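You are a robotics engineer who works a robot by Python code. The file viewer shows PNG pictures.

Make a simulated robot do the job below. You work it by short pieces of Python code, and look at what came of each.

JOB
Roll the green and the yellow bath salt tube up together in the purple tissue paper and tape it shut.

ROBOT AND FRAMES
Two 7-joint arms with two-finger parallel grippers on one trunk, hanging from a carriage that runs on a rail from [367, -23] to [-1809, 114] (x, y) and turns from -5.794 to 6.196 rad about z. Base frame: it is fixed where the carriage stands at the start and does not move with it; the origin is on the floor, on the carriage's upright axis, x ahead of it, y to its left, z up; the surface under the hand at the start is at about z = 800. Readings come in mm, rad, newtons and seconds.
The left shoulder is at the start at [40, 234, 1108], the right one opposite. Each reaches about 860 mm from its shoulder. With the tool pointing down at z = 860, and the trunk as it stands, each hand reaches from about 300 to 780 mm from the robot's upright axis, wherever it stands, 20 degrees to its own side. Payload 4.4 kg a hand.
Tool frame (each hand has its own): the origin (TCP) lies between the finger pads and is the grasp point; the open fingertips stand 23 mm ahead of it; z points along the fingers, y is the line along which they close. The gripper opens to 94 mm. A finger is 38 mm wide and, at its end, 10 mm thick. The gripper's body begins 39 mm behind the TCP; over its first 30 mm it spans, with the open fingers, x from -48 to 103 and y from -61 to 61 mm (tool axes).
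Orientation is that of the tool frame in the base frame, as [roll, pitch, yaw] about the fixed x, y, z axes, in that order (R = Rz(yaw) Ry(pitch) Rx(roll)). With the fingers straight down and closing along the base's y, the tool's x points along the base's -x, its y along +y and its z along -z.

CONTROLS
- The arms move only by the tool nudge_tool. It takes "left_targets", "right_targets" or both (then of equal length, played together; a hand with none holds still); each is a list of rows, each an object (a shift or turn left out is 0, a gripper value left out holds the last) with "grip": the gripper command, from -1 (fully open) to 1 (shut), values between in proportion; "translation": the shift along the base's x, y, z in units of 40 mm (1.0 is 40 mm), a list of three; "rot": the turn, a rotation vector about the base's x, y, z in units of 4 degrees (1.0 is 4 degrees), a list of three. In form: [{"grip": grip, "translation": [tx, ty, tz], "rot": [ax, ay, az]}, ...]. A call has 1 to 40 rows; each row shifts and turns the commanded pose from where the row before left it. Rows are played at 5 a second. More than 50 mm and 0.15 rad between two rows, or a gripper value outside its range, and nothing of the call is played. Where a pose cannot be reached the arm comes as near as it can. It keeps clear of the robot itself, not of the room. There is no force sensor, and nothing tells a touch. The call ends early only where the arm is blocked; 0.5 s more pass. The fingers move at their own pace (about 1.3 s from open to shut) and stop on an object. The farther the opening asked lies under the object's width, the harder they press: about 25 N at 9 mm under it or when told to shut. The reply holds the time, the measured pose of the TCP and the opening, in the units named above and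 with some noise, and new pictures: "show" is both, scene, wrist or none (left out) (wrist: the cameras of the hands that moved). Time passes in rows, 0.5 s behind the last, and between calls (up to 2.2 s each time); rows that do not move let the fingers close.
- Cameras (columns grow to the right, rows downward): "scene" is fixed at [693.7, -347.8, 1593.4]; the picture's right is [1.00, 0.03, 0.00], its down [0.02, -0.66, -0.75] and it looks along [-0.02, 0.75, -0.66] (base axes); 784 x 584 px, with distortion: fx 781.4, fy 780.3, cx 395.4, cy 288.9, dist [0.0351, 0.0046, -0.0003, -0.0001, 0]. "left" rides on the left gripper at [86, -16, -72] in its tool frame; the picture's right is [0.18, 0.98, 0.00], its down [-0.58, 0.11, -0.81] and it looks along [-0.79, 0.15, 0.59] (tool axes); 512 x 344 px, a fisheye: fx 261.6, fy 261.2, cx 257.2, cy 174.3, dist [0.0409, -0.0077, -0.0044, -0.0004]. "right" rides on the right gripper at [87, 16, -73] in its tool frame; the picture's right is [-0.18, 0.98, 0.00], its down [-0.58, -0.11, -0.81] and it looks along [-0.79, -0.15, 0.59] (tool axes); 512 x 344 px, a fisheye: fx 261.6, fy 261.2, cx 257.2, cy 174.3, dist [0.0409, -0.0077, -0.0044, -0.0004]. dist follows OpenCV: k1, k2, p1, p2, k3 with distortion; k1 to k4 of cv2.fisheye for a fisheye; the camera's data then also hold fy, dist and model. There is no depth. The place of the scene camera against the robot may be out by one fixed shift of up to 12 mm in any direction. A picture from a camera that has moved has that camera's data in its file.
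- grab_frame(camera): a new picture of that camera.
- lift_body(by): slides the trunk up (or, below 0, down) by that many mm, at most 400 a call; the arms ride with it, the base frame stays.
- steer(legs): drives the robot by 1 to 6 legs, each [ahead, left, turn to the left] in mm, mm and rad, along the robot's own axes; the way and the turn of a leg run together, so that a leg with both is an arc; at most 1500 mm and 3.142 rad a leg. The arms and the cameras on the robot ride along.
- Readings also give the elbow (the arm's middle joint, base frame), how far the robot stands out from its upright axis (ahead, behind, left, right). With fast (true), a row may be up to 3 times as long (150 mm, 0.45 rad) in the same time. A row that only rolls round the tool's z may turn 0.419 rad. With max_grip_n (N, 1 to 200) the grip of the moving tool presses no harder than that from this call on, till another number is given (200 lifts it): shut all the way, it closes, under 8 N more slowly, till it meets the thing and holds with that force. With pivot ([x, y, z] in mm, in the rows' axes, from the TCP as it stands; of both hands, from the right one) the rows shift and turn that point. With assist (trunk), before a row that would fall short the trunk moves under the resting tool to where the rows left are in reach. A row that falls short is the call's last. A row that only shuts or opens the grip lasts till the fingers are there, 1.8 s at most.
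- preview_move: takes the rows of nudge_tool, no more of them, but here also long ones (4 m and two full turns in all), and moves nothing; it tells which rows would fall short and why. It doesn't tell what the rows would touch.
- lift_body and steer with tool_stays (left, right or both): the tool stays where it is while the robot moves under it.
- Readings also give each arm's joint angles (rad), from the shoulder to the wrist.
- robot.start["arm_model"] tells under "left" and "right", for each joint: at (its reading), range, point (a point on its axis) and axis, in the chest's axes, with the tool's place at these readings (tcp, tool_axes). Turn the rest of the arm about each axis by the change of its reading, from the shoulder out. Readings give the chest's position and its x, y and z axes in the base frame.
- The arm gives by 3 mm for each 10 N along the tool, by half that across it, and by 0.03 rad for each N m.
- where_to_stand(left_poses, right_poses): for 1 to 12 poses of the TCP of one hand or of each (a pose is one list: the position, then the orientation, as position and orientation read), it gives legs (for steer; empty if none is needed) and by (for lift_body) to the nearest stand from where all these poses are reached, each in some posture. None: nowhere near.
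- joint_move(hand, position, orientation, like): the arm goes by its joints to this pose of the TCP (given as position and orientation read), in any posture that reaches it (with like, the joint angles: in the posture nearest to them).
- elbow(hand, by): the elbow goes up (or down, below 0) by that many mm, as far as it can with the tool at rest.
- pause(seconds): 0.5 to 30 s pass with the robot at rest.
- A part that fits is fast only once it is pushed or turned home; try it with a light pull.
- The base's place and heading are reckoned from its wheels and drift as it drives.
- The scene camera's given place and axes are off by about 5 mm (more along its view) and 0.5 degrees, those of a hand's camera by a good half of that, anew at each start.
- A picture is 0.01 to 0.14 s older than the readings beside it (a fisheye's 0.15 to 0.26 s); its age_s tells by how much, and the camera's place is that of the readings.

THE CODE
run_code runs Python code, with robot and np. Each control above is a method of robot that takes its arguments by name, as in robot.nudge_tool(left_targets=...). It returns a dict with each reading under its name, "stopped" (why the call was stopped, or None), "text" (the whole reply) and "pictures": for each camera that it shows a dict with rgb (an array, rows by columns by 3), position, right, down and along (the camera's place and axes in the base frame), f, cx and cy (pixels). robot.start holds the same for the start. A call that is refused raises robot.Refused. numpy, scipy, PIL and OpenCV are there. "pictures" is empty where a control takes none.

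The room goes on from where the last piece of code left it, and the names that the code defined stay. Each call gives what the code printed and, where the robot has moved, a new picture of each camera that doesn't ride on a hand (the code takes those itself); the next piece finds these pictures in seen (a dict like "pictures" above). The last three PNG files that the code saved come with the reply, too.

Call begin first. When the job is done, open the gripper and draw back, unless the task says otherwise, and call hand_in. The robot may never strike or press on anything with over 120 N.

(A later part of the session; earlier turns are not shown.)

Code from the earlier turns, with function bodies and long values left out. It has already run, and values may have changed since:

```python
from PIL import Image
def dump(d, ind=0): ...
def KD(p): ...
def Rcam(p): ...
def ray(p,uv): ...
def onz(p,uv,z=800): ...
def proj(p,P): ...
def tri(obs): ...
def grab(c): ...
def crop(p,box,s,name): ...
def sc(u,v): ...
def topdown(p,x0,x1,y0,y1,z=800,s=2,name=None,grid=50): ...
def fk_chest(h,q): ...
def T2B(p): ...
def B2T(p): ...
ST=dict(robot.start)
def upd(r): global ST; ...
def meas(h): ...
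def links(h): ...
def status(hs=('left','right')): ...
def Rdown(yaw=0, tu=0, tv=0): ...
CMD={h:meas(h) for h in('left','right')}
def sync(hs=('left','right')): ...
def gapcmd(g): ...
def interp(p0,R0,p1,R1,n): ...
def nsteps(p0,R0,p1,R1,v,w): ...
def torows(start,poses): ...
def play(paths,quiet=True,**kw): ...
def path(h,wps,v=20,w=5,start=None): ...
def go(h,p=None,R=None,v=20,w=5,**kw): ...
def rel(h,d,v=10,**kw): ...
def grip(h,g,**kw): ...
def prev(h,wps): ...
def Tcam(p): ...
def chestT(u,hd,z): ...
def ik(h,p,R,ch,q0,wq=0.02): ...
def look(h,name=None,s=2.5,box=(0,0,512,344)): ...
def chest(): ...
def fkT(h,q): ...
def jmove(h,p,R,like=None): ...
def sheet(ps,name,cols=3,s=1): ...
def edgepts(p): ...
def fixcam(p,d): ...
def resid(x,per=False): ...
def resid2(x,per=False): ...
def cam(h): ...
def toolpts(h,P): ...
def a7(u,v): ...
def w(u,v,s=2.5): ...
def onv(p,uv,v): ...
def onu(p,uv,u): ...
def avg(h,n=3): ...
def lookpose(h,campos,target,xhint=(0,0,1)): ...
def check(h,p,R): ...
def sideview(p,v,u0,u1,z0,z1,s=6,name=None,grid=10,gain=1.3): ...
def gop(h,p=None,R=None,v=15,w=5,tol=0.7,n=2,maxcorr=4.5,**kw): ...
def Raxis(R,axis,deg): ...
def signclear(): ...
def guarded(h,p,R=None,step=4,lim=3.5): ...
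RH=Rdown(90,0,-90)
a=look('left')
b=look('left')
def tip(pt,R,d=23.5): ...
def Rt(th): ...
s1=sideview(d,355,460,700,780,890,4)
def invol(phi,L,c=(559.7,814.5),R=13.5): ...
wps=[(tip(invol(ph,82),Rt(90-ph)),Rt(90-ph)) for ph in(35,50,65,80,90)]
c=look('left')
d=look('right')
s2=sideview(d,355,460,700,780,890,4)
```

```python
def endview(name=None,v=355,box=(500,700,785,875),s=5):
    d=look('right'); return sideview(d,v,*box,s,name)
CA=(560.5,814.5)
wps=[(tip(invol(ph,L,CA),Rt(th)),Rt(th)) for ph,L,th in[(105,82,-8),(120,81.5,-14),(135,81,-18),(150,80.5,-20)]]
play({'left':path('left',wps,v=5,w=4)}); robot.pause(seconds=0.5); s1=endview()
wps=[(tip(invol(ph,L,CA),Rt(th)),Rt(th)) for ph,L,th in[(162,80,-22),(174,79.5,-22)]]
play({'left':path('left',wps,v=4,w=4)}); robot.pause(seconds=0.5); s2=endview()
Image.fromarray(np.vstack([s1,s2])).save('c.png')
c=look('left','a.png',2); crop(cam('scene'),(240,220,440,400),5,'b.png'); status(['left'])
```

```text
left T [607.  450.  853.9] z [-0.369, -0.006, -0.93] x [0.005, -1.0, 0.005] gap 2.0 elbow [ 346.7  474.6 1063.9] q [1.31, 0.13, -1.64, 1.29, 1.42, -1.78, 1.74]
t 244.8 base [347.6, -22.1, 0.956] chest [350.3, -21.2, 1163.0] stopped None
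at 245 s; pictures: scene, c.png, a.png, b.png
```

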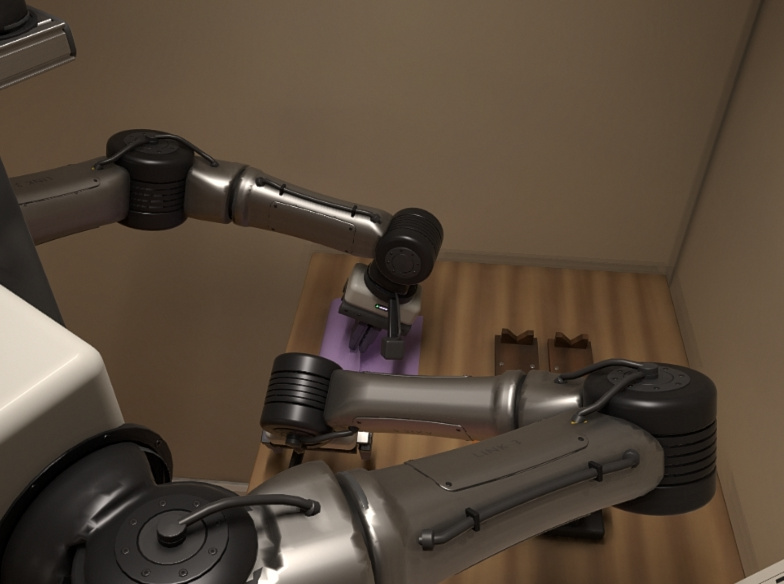

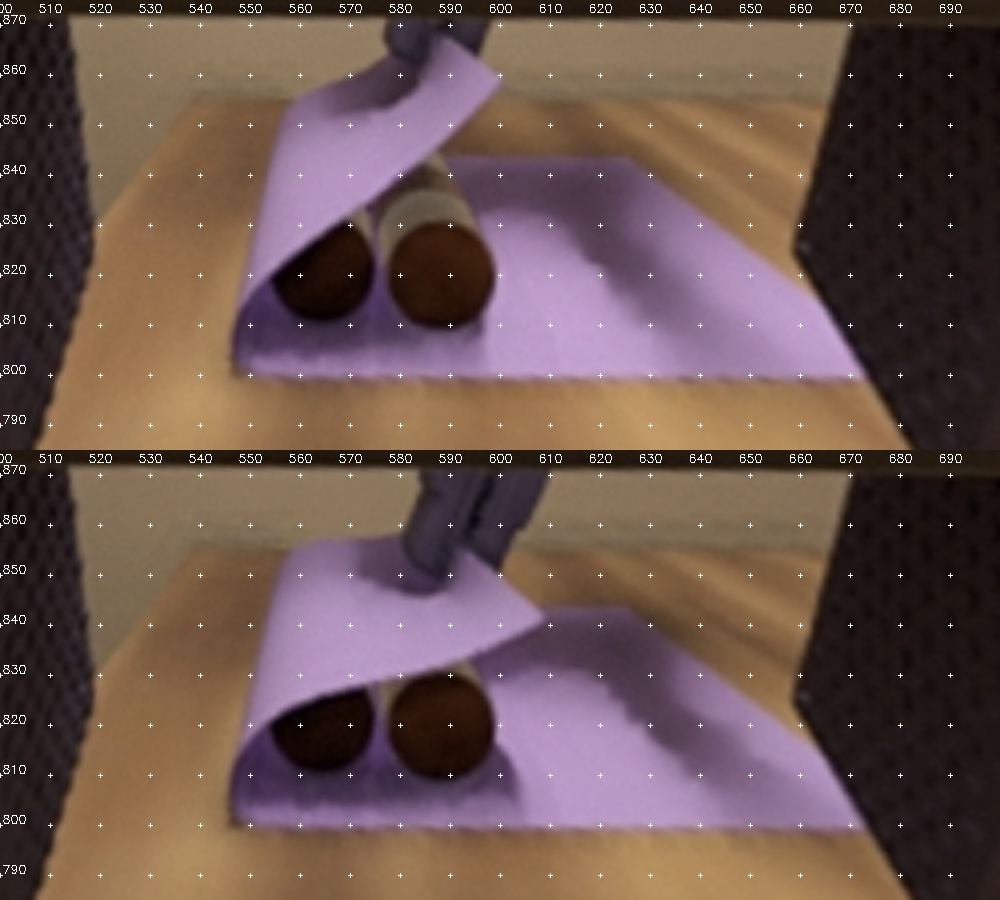

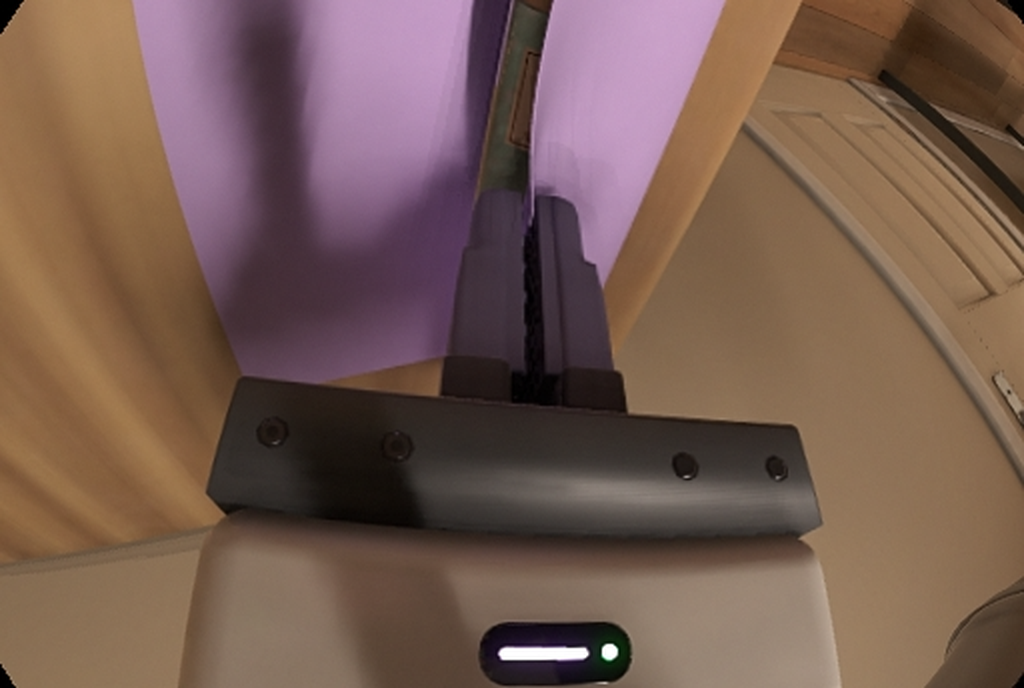

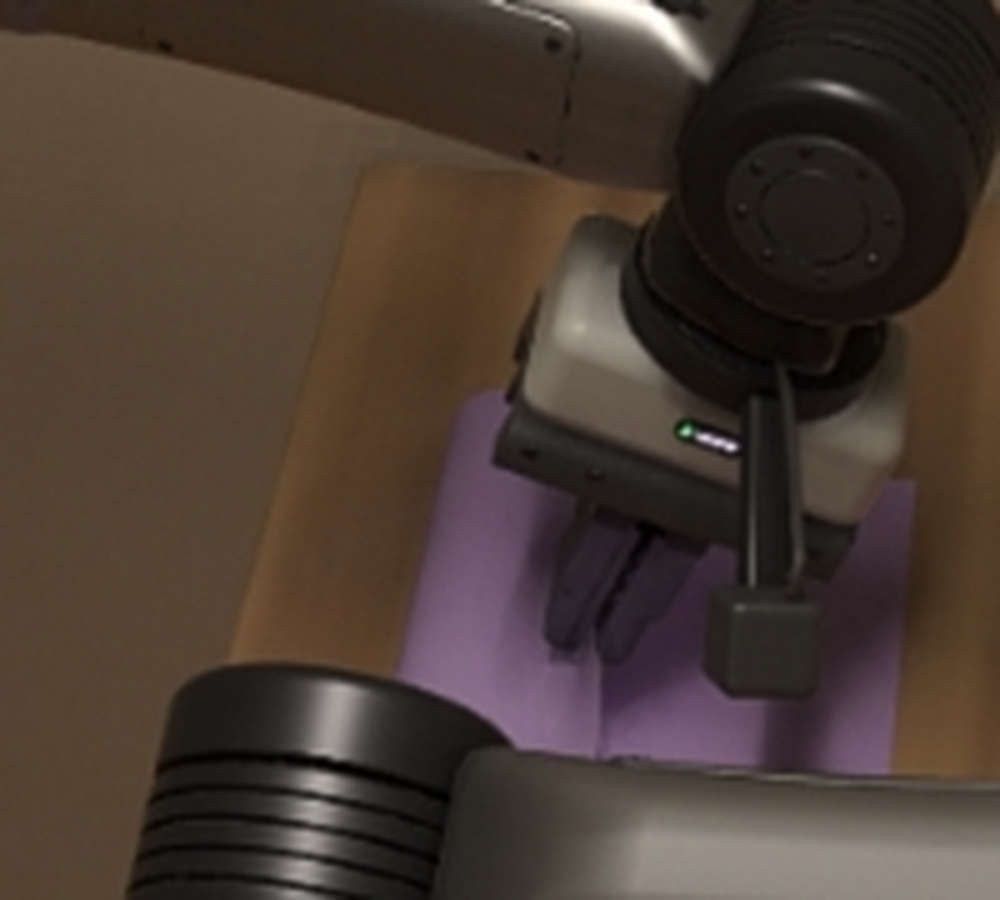

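```python
go('left',tip([604,450,829],Rt(-22)),Rt(-22),v=3); s1=endview()
grip('left',20); robot.pause(seconds=0.5); s2=endview(); a=look('left')
rel('left',[6,0,25],v=5); robot.pause(seconds=1.0); s3=endview(); b=look('left')
Image.fromarray(np.vstack([s1,s2,s3])).save('c.png')
sheet([a,b],'a.png',2,1.5); crop(cam('scene'),(240,220,440,400),5,'b.png'); status(['left'])
```

```text
left T [620.1 450.7 876. ] z [-0.379, -0.008, -0.925] x [0.004, -1.0, 0.007] gap 20.4 elbow [ 360.2  469.6 1080.9] q [1.35, 0.09, -1.63, 1.25, 1.45, -1.8, 1.73]
t 249.3 base [347.6, -22.1, 0.956] chest [349.4, -23.6, 1162.8] stopped None
at 250 s; pictures: scene, c.png, a.png, b.png
```

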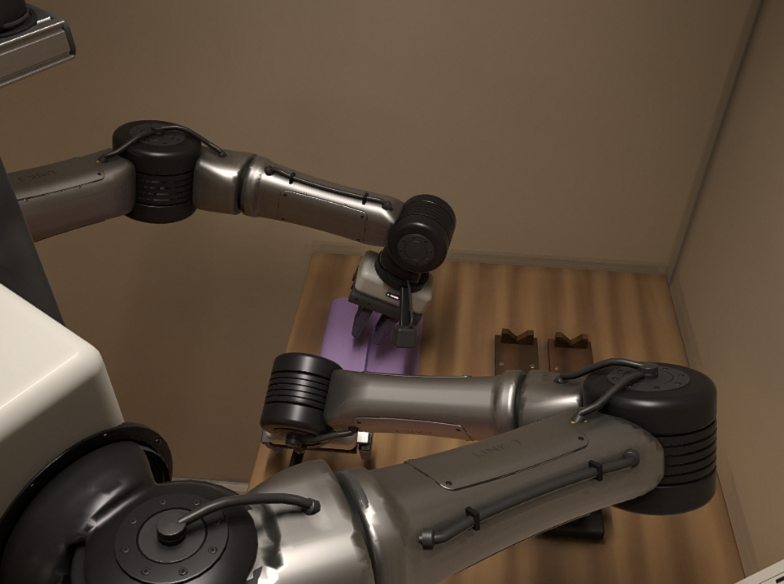

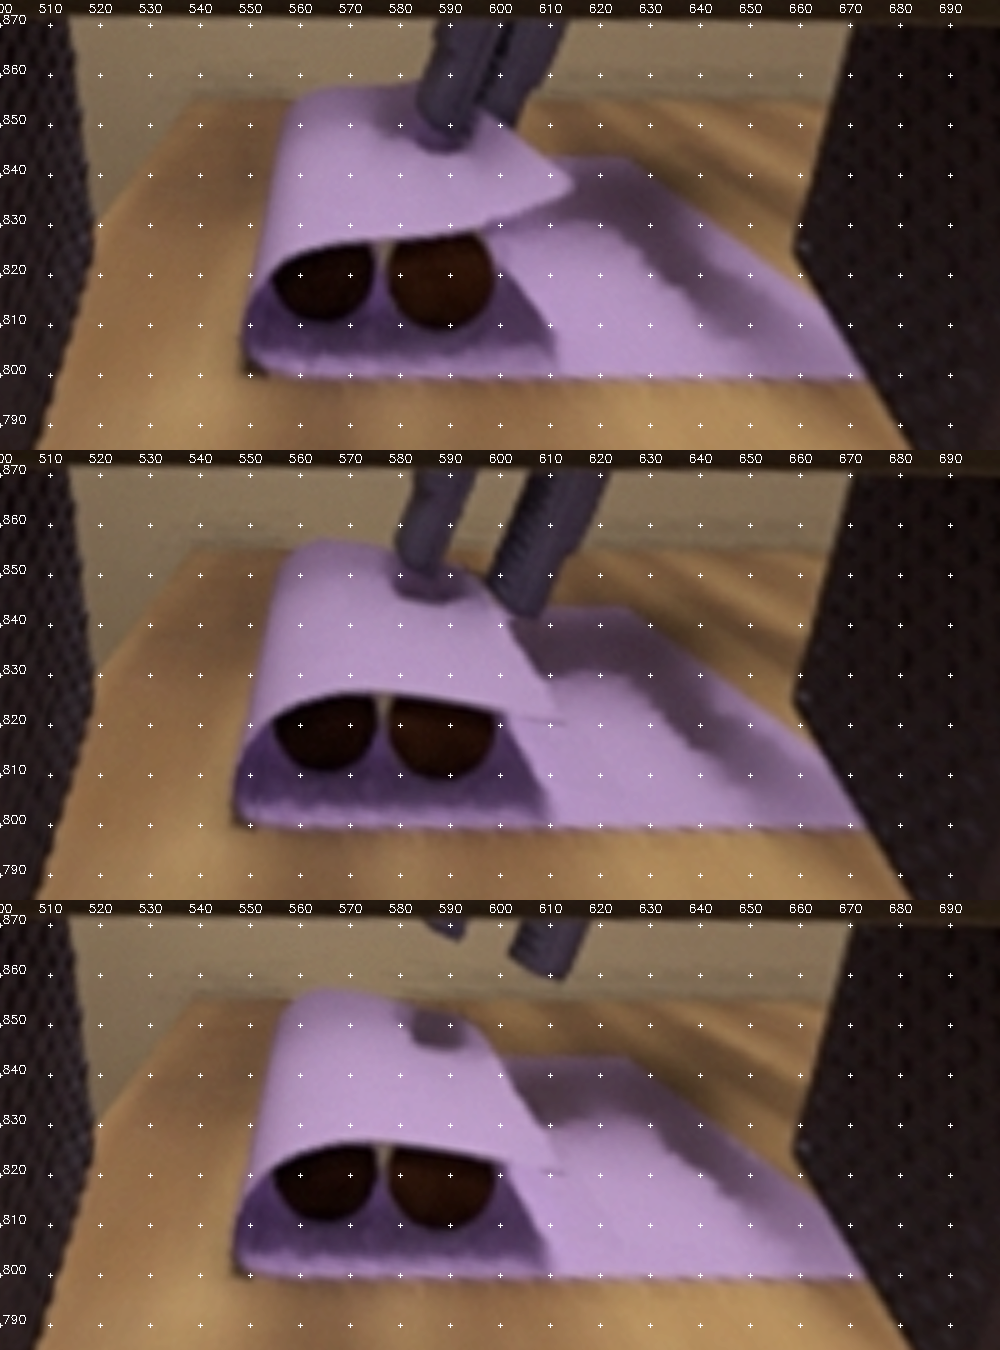

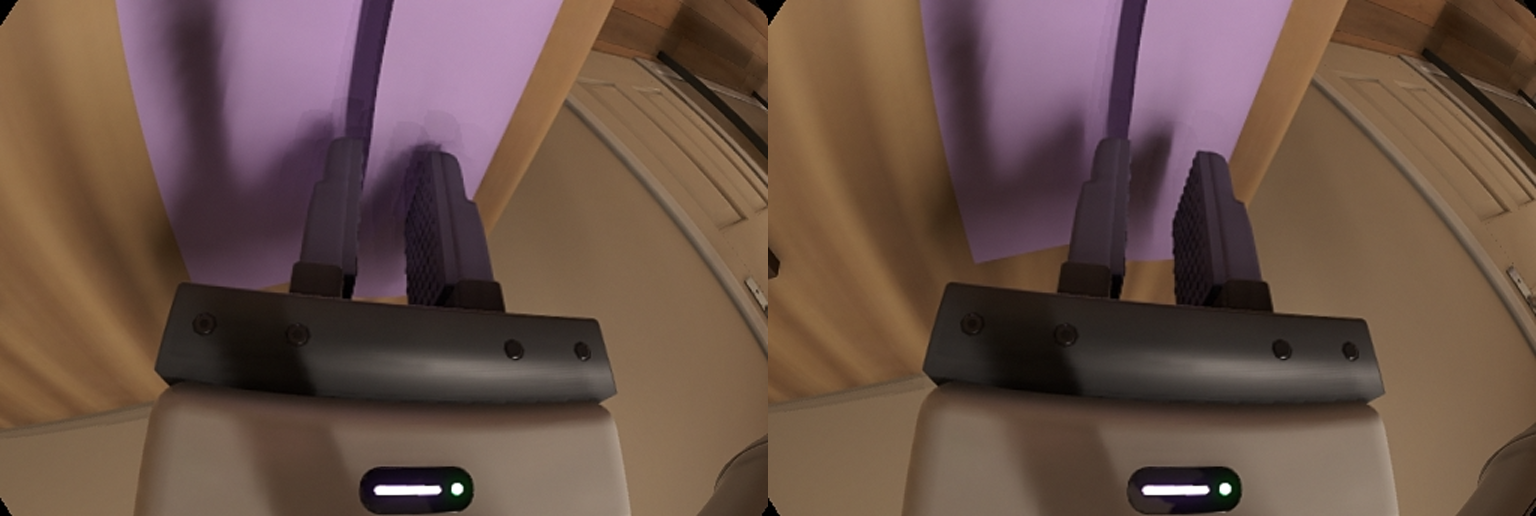

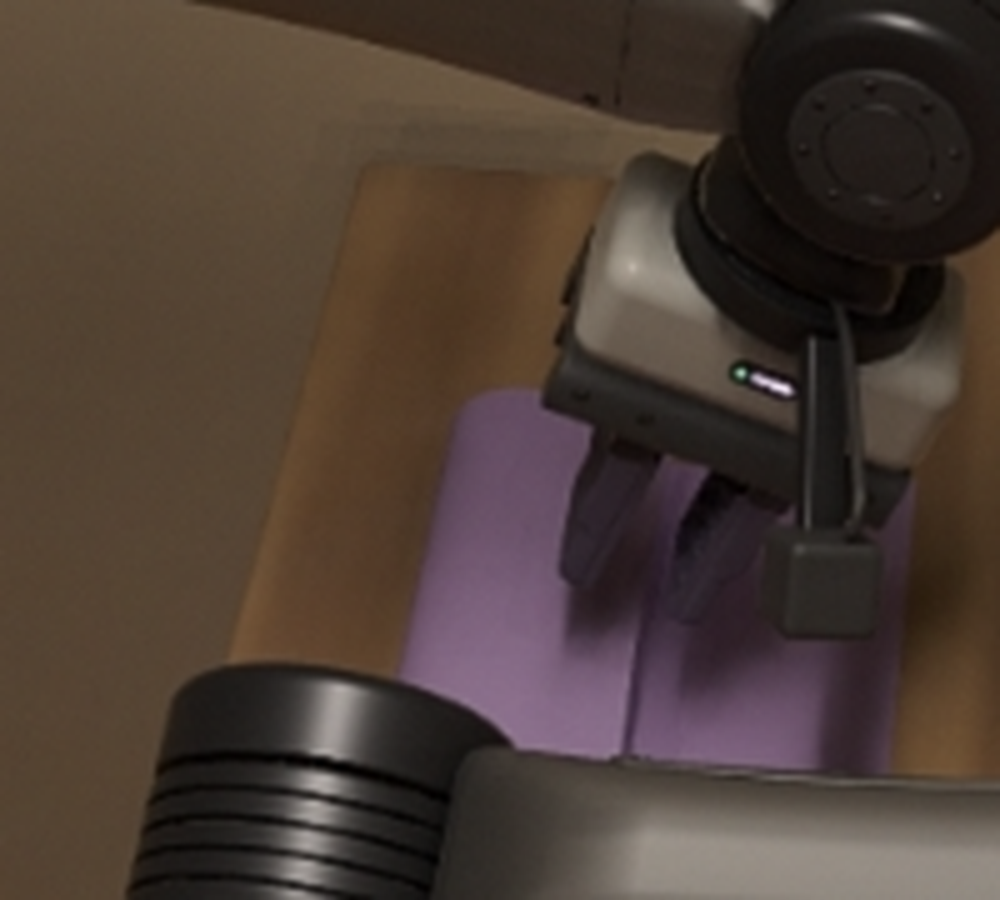

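```python
grip('left',65)
print(gop('left',[575,452,866],Rt(0),v=8,w=4)); s1=endview()
ok=guarded('left',[575,452,846],step=5); s2=endview()
ok=ok and guarded('left',[575,452,831],step=4); s3=endview()
Image.fromarray(np.vstack([s1,s2,s3])).save('c.png'); look('left','a.png',2); status(['left'])
```

```text
[575.3 452.  866. ]
left T [574.  452.5 831. ] z [-0.003, 0.002, -1.0] x [-0.001, -1.0, -0.002] gap 64.7 elbow [ 255.1  504.2 1044.2] q [1.24, 0.38, -1.59, 1.62, 1.25, -1.45, 1.82]
t 257.8 base [347.6, -22.1, 0.956] chest [350.0, -22.7, 1160.8] stopped None
at 258 s; pictures: scene, c.png, a.png
```

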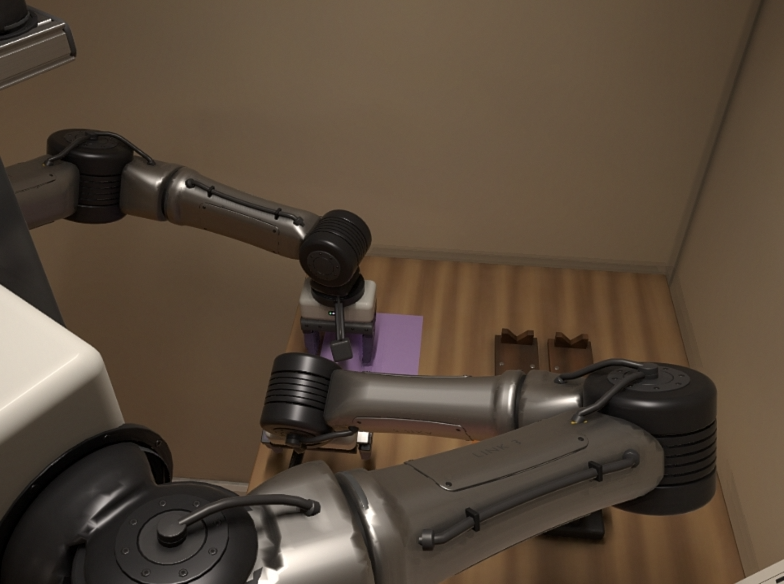

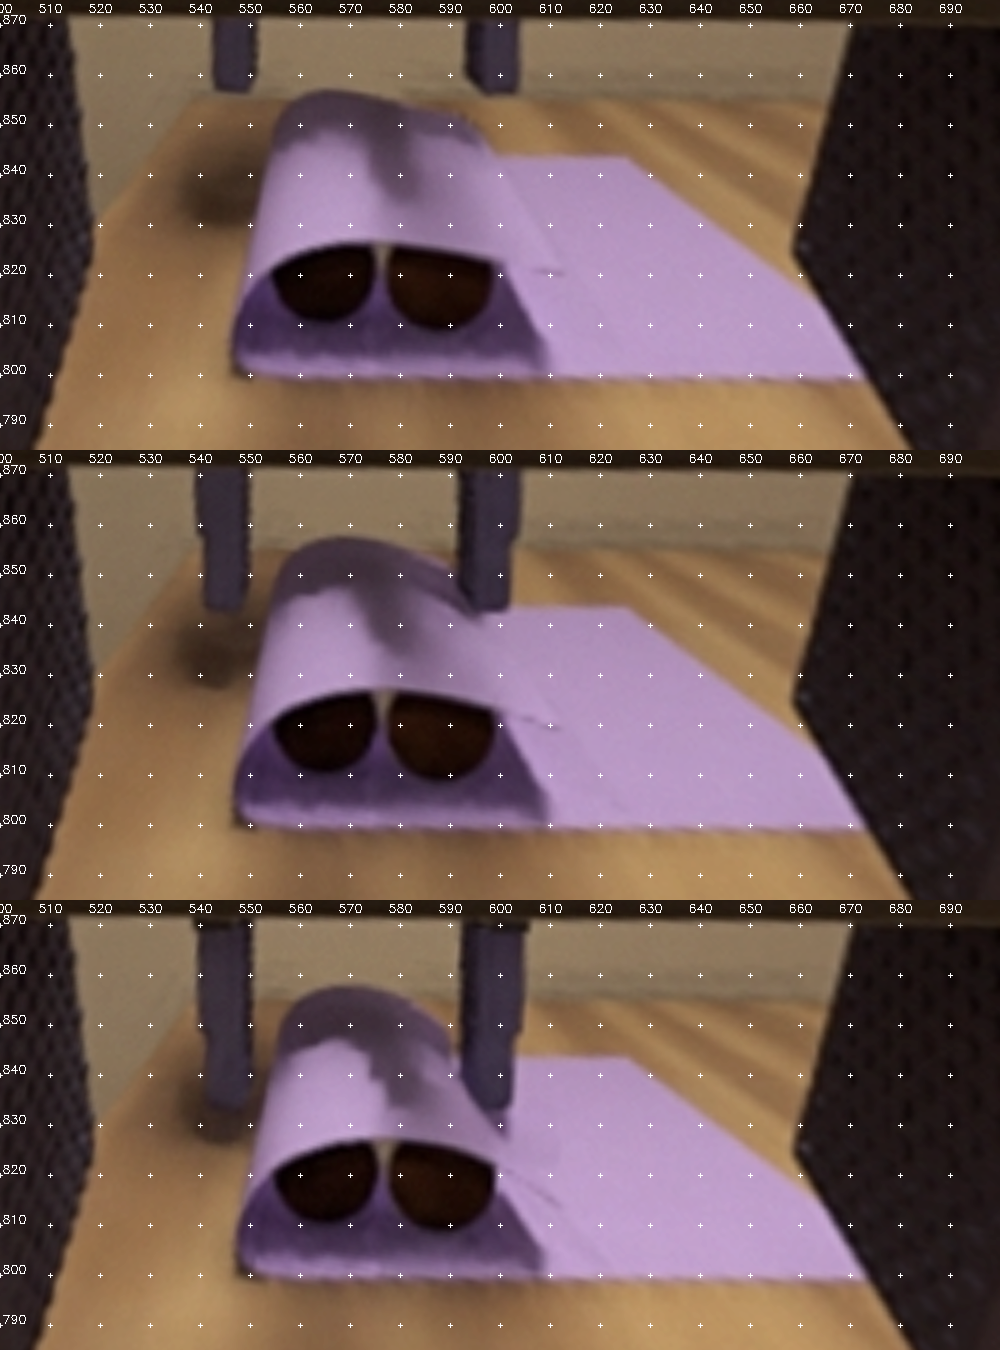

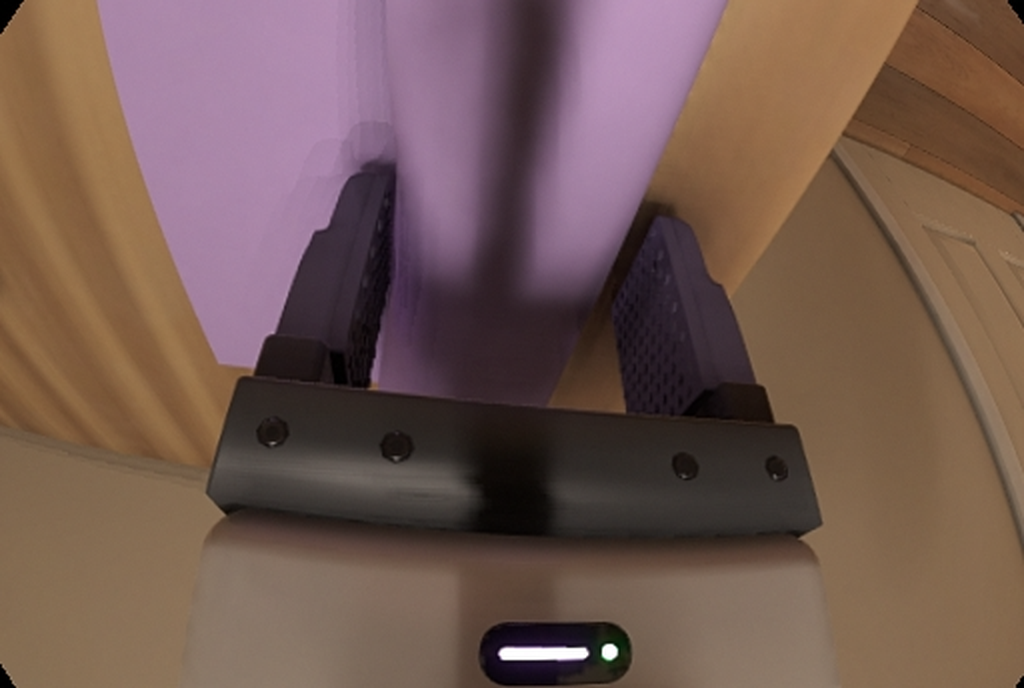

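```python
go('left',[577.5,452,830],v=3)
p_,R_=CMD['left']
play({'left':[(p_,R_,g) for g in (61,57,53)]},max_grip_n=4); s1=endview(); print(ST['left_finger_gap'])
grip('left',44,max_grip_n=4); robot.pause(seconds=0.5); s2=endview(); print(ST['left_finger_gap'])
Image.fromarray(np.vstack([s1,s2])).save('c.png'); look('left','a.png',2); status(['left'])
```

```text
53.2
52.4
left T [577.3 453.3 830.3] z [0.003, 0.003, -1.0] x [0.001, -1.0, -0.003] gap 52.4 elbow [ 256.5  501.5 1040.8] q [1.23, 0.37, -1.59, 1.62, 1.24, -1.44, 1.82]
t 261.1 base [347.6, -22.1, 0.956] chest [349.9, -22.6, 1160.8] stopped None
at 262 s; pictures: scene, c.png, a.png
```

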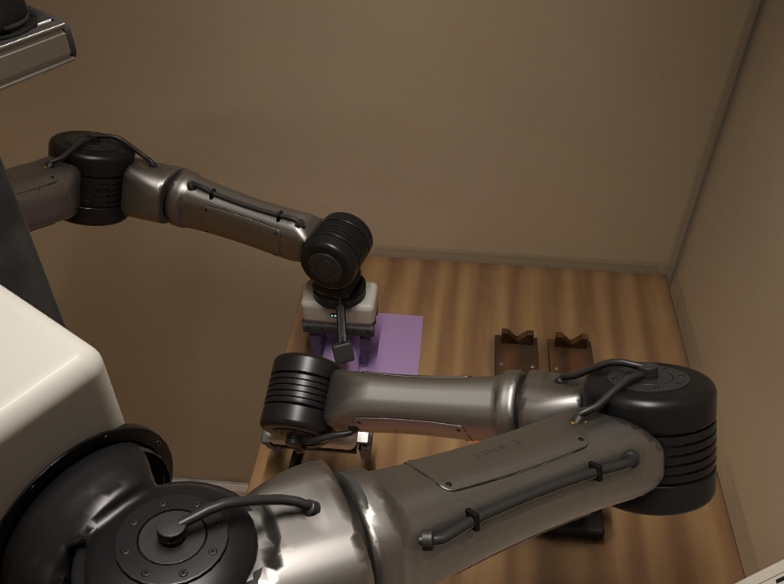

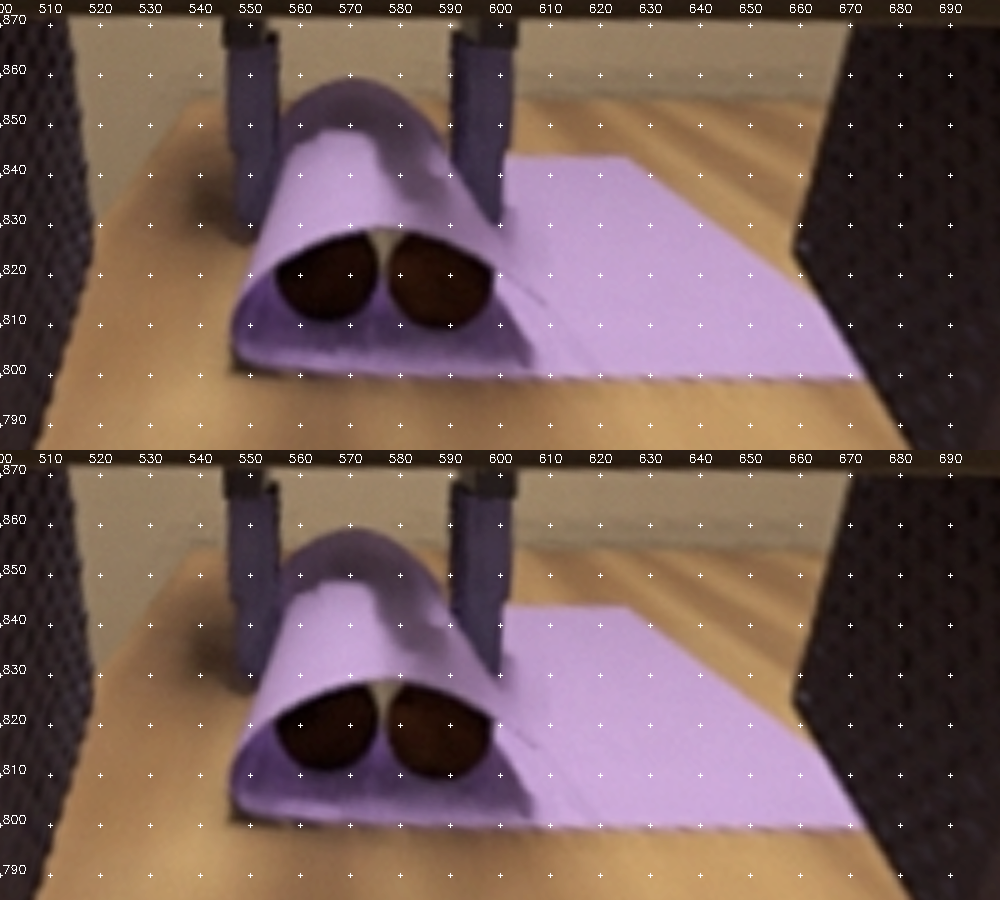

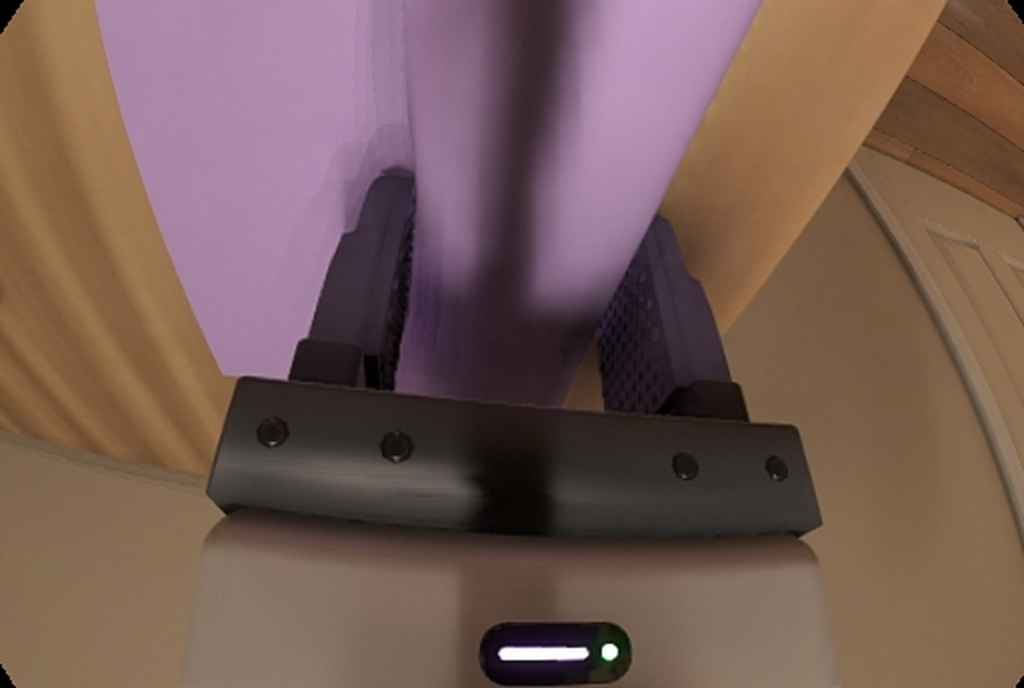

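```python
print(prev('left',[([610,452,830],Rdown(60)),([620,452,830],Rdown(0)),([615,452,830],Rdown(-60)),([600,452,830],Rdown(-90))]))
ims=[]
play({'left':path('left',[([610,452,830],Rdown(60))],v=3,w=3)}); ims.append(look('right')); print(ST['left_finger_gap'],meas('left')[0])
play({'left':path('left',[([620,452,830],Rdown(10))],v=3,w=3.5)}); ims.append(look('right')); ims.append(look('left')); print(ST['left_finger_gap'],meas('left')[0])
sheet(ims,'a.png',2,1.5); status(['left'])
```

```text
every row is in reach
52.4 [608.9 453.3 828.5]
52.4 [618.7 451.9 830.2]
left T [618.7 451.9 830.2] z [-0.002, -0.005, -1.0] x [-0.985, -0.171, 0.003] gap 52.4 elbow [ 301.8  494.1 1063.4] q [1.31, 0.26, -1.69, 1.47, 1.34, -1.37, 0.4]
t 267.5 base [347.6, -22.1, 0.956] chest [349.6, -21.1, 1162.9] stopped None
at 268 s; pictures: scene, a.png
```

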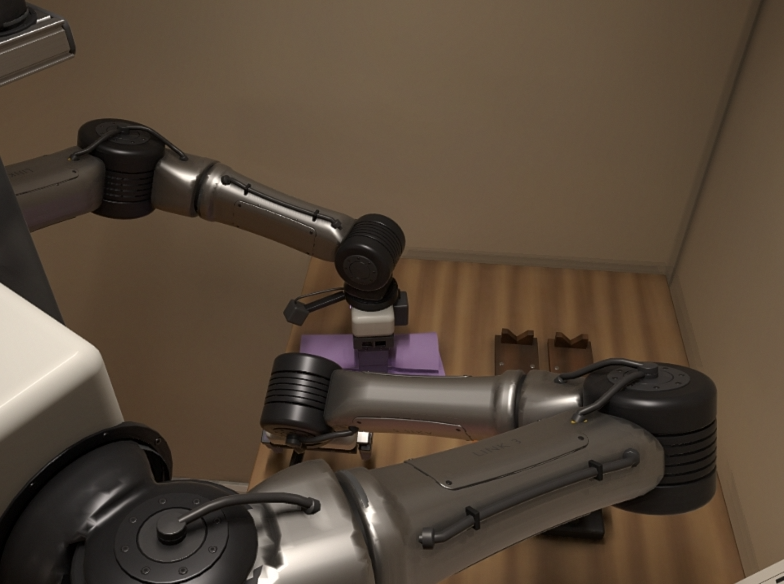

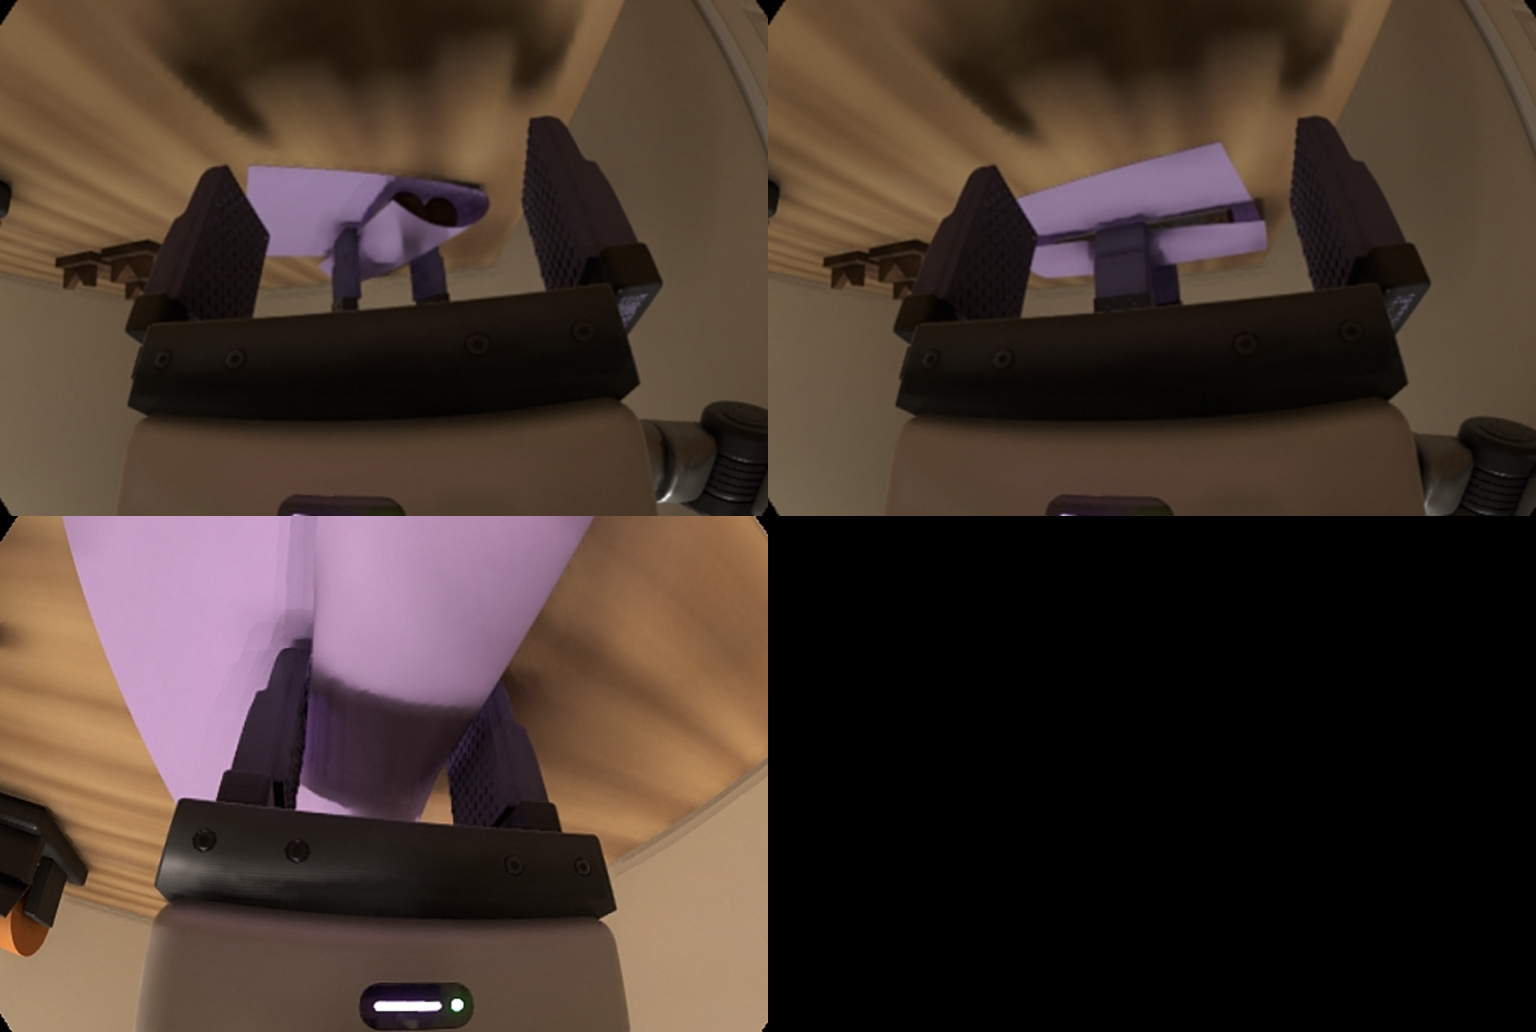

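```python
ims=[]
play({'left':path('left',[([625,452,830],Rdown(-45))],v=3,w=3.5)}); ims.append(look('right')); print(ST['left_finger_gap'],meas('left')[0])
play({'left':path('left',[([615,452,830],Rdown(-90))],v=3,w=3.5)}); ims.append(look('right')); print(ST['left_finger_gap'],meas('left')[0])
play({'left':path('left',[([574,452,830],Rdown(-90))],v=4,w=3.5)}); robot.pause(seconds=0.5); ims.append(look('right')); ims.append(look('left')); print(ST['left_finger_gap'],meas('left')[0])
sheet(ims,'a.png',2,1.5); status(['left']); endview('b.png',357,(450,650,775,875));
```

```text
52.4 [623.5 453.1 829.6]
52.7 [613.  451.6 829.7]
52.7 [572.3 451.2 829.3]
left T [572.3 451.2 829.3] z [-0.005, -0.002, -1.0] x [0.003, 1.0, -0.002] gap 52.7 elbow [ 266.7  509.4 1088.9] q [1.39, 0.36, -1.81, 1.63, 1.38, -1.28, -1.28]
t 276.6 base [347.6, -22.1, 0.956] chest [349.3, -21.5, 1161.9] stopped None
at 277 s; pictures: scene, a.png, b.png
```

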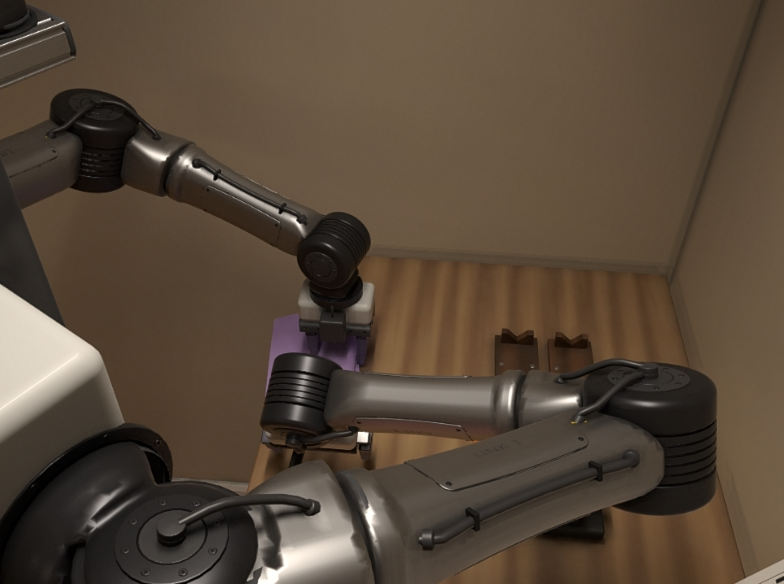

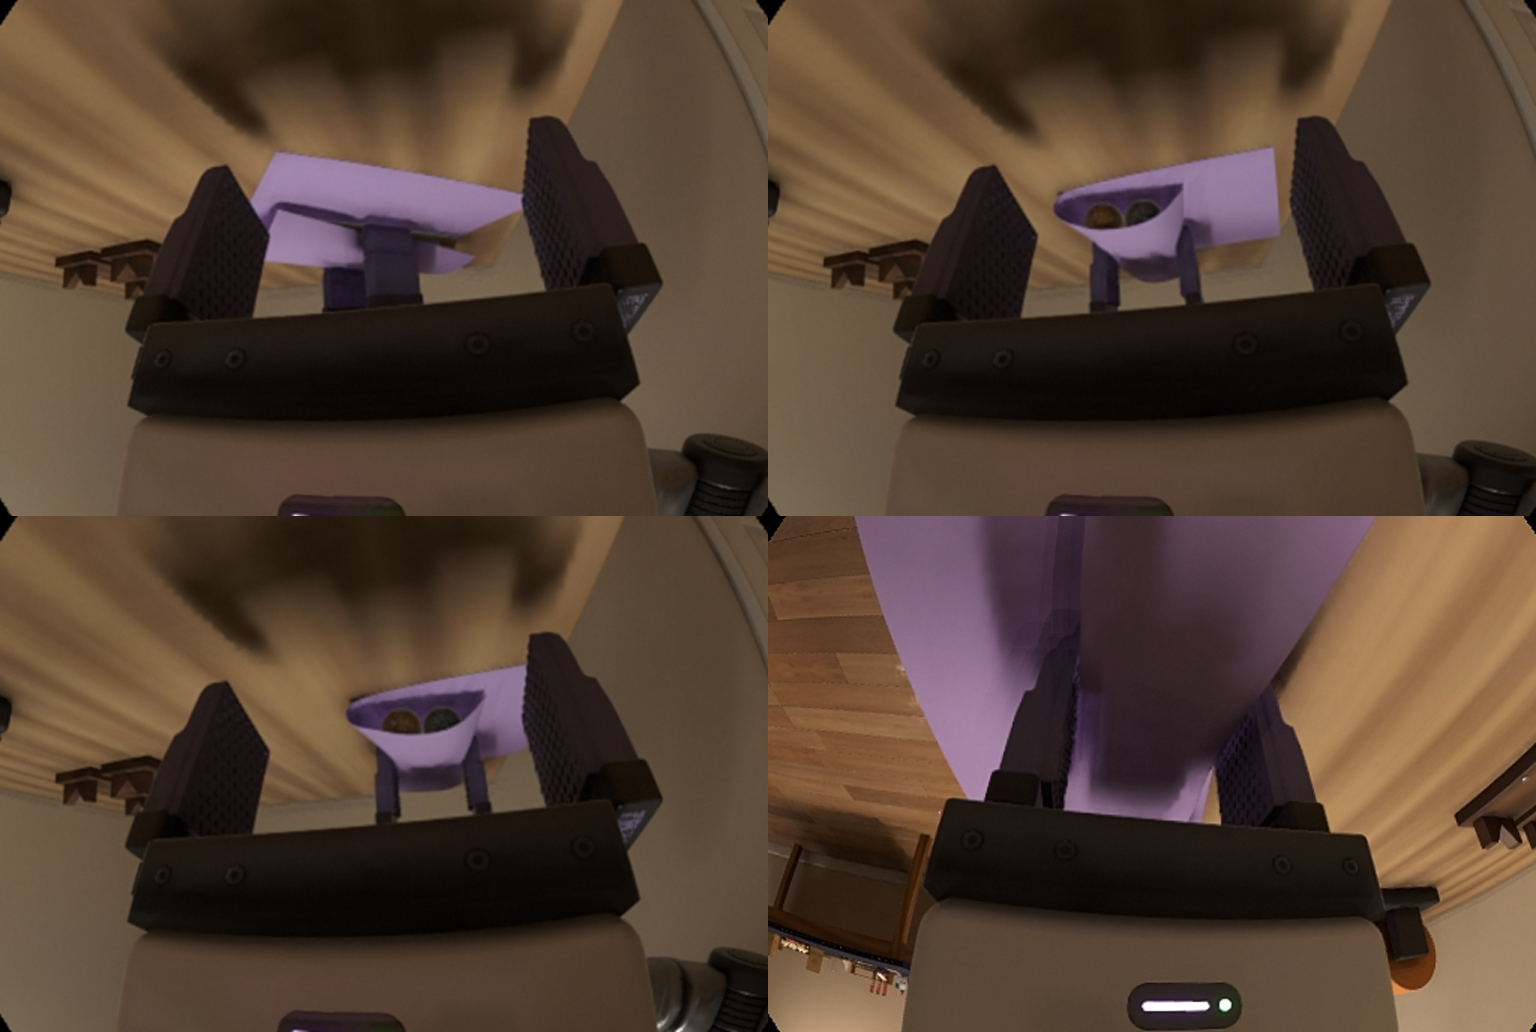

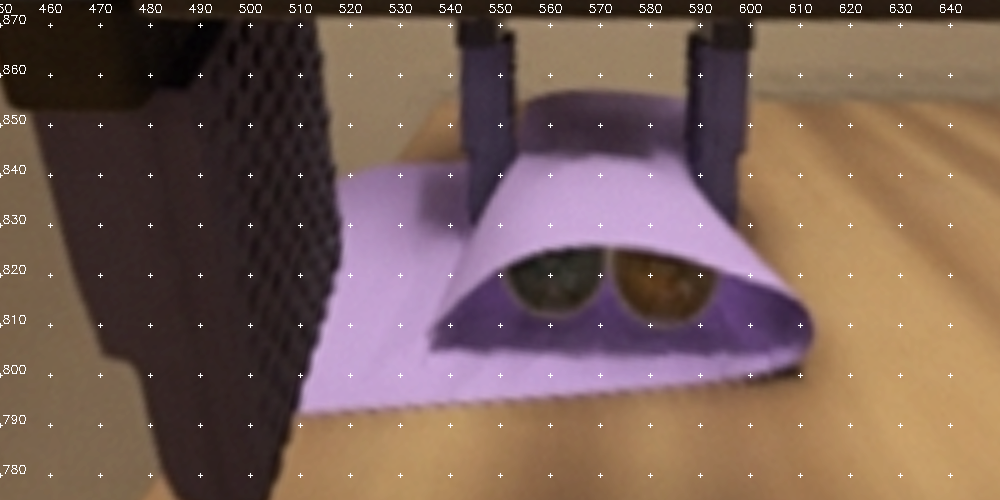

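```python
go('right',[560,255,900],Rdown(90,15,0),v=12,w=4); robot.pause(seconds=0.5)
d=look('right'); topdown(d,440,680,300,600,z=801,s=3.5,name='a.png',grid=20)
c=look('left'); topdown(c,440,680,300,600,z=801,s=3.5,name='b.png',grid=20); crop(d,(100,20,420,220),4,'c.png');
```

```text
at 279 s; pictures: scene, a.png, b.png, c.png
```

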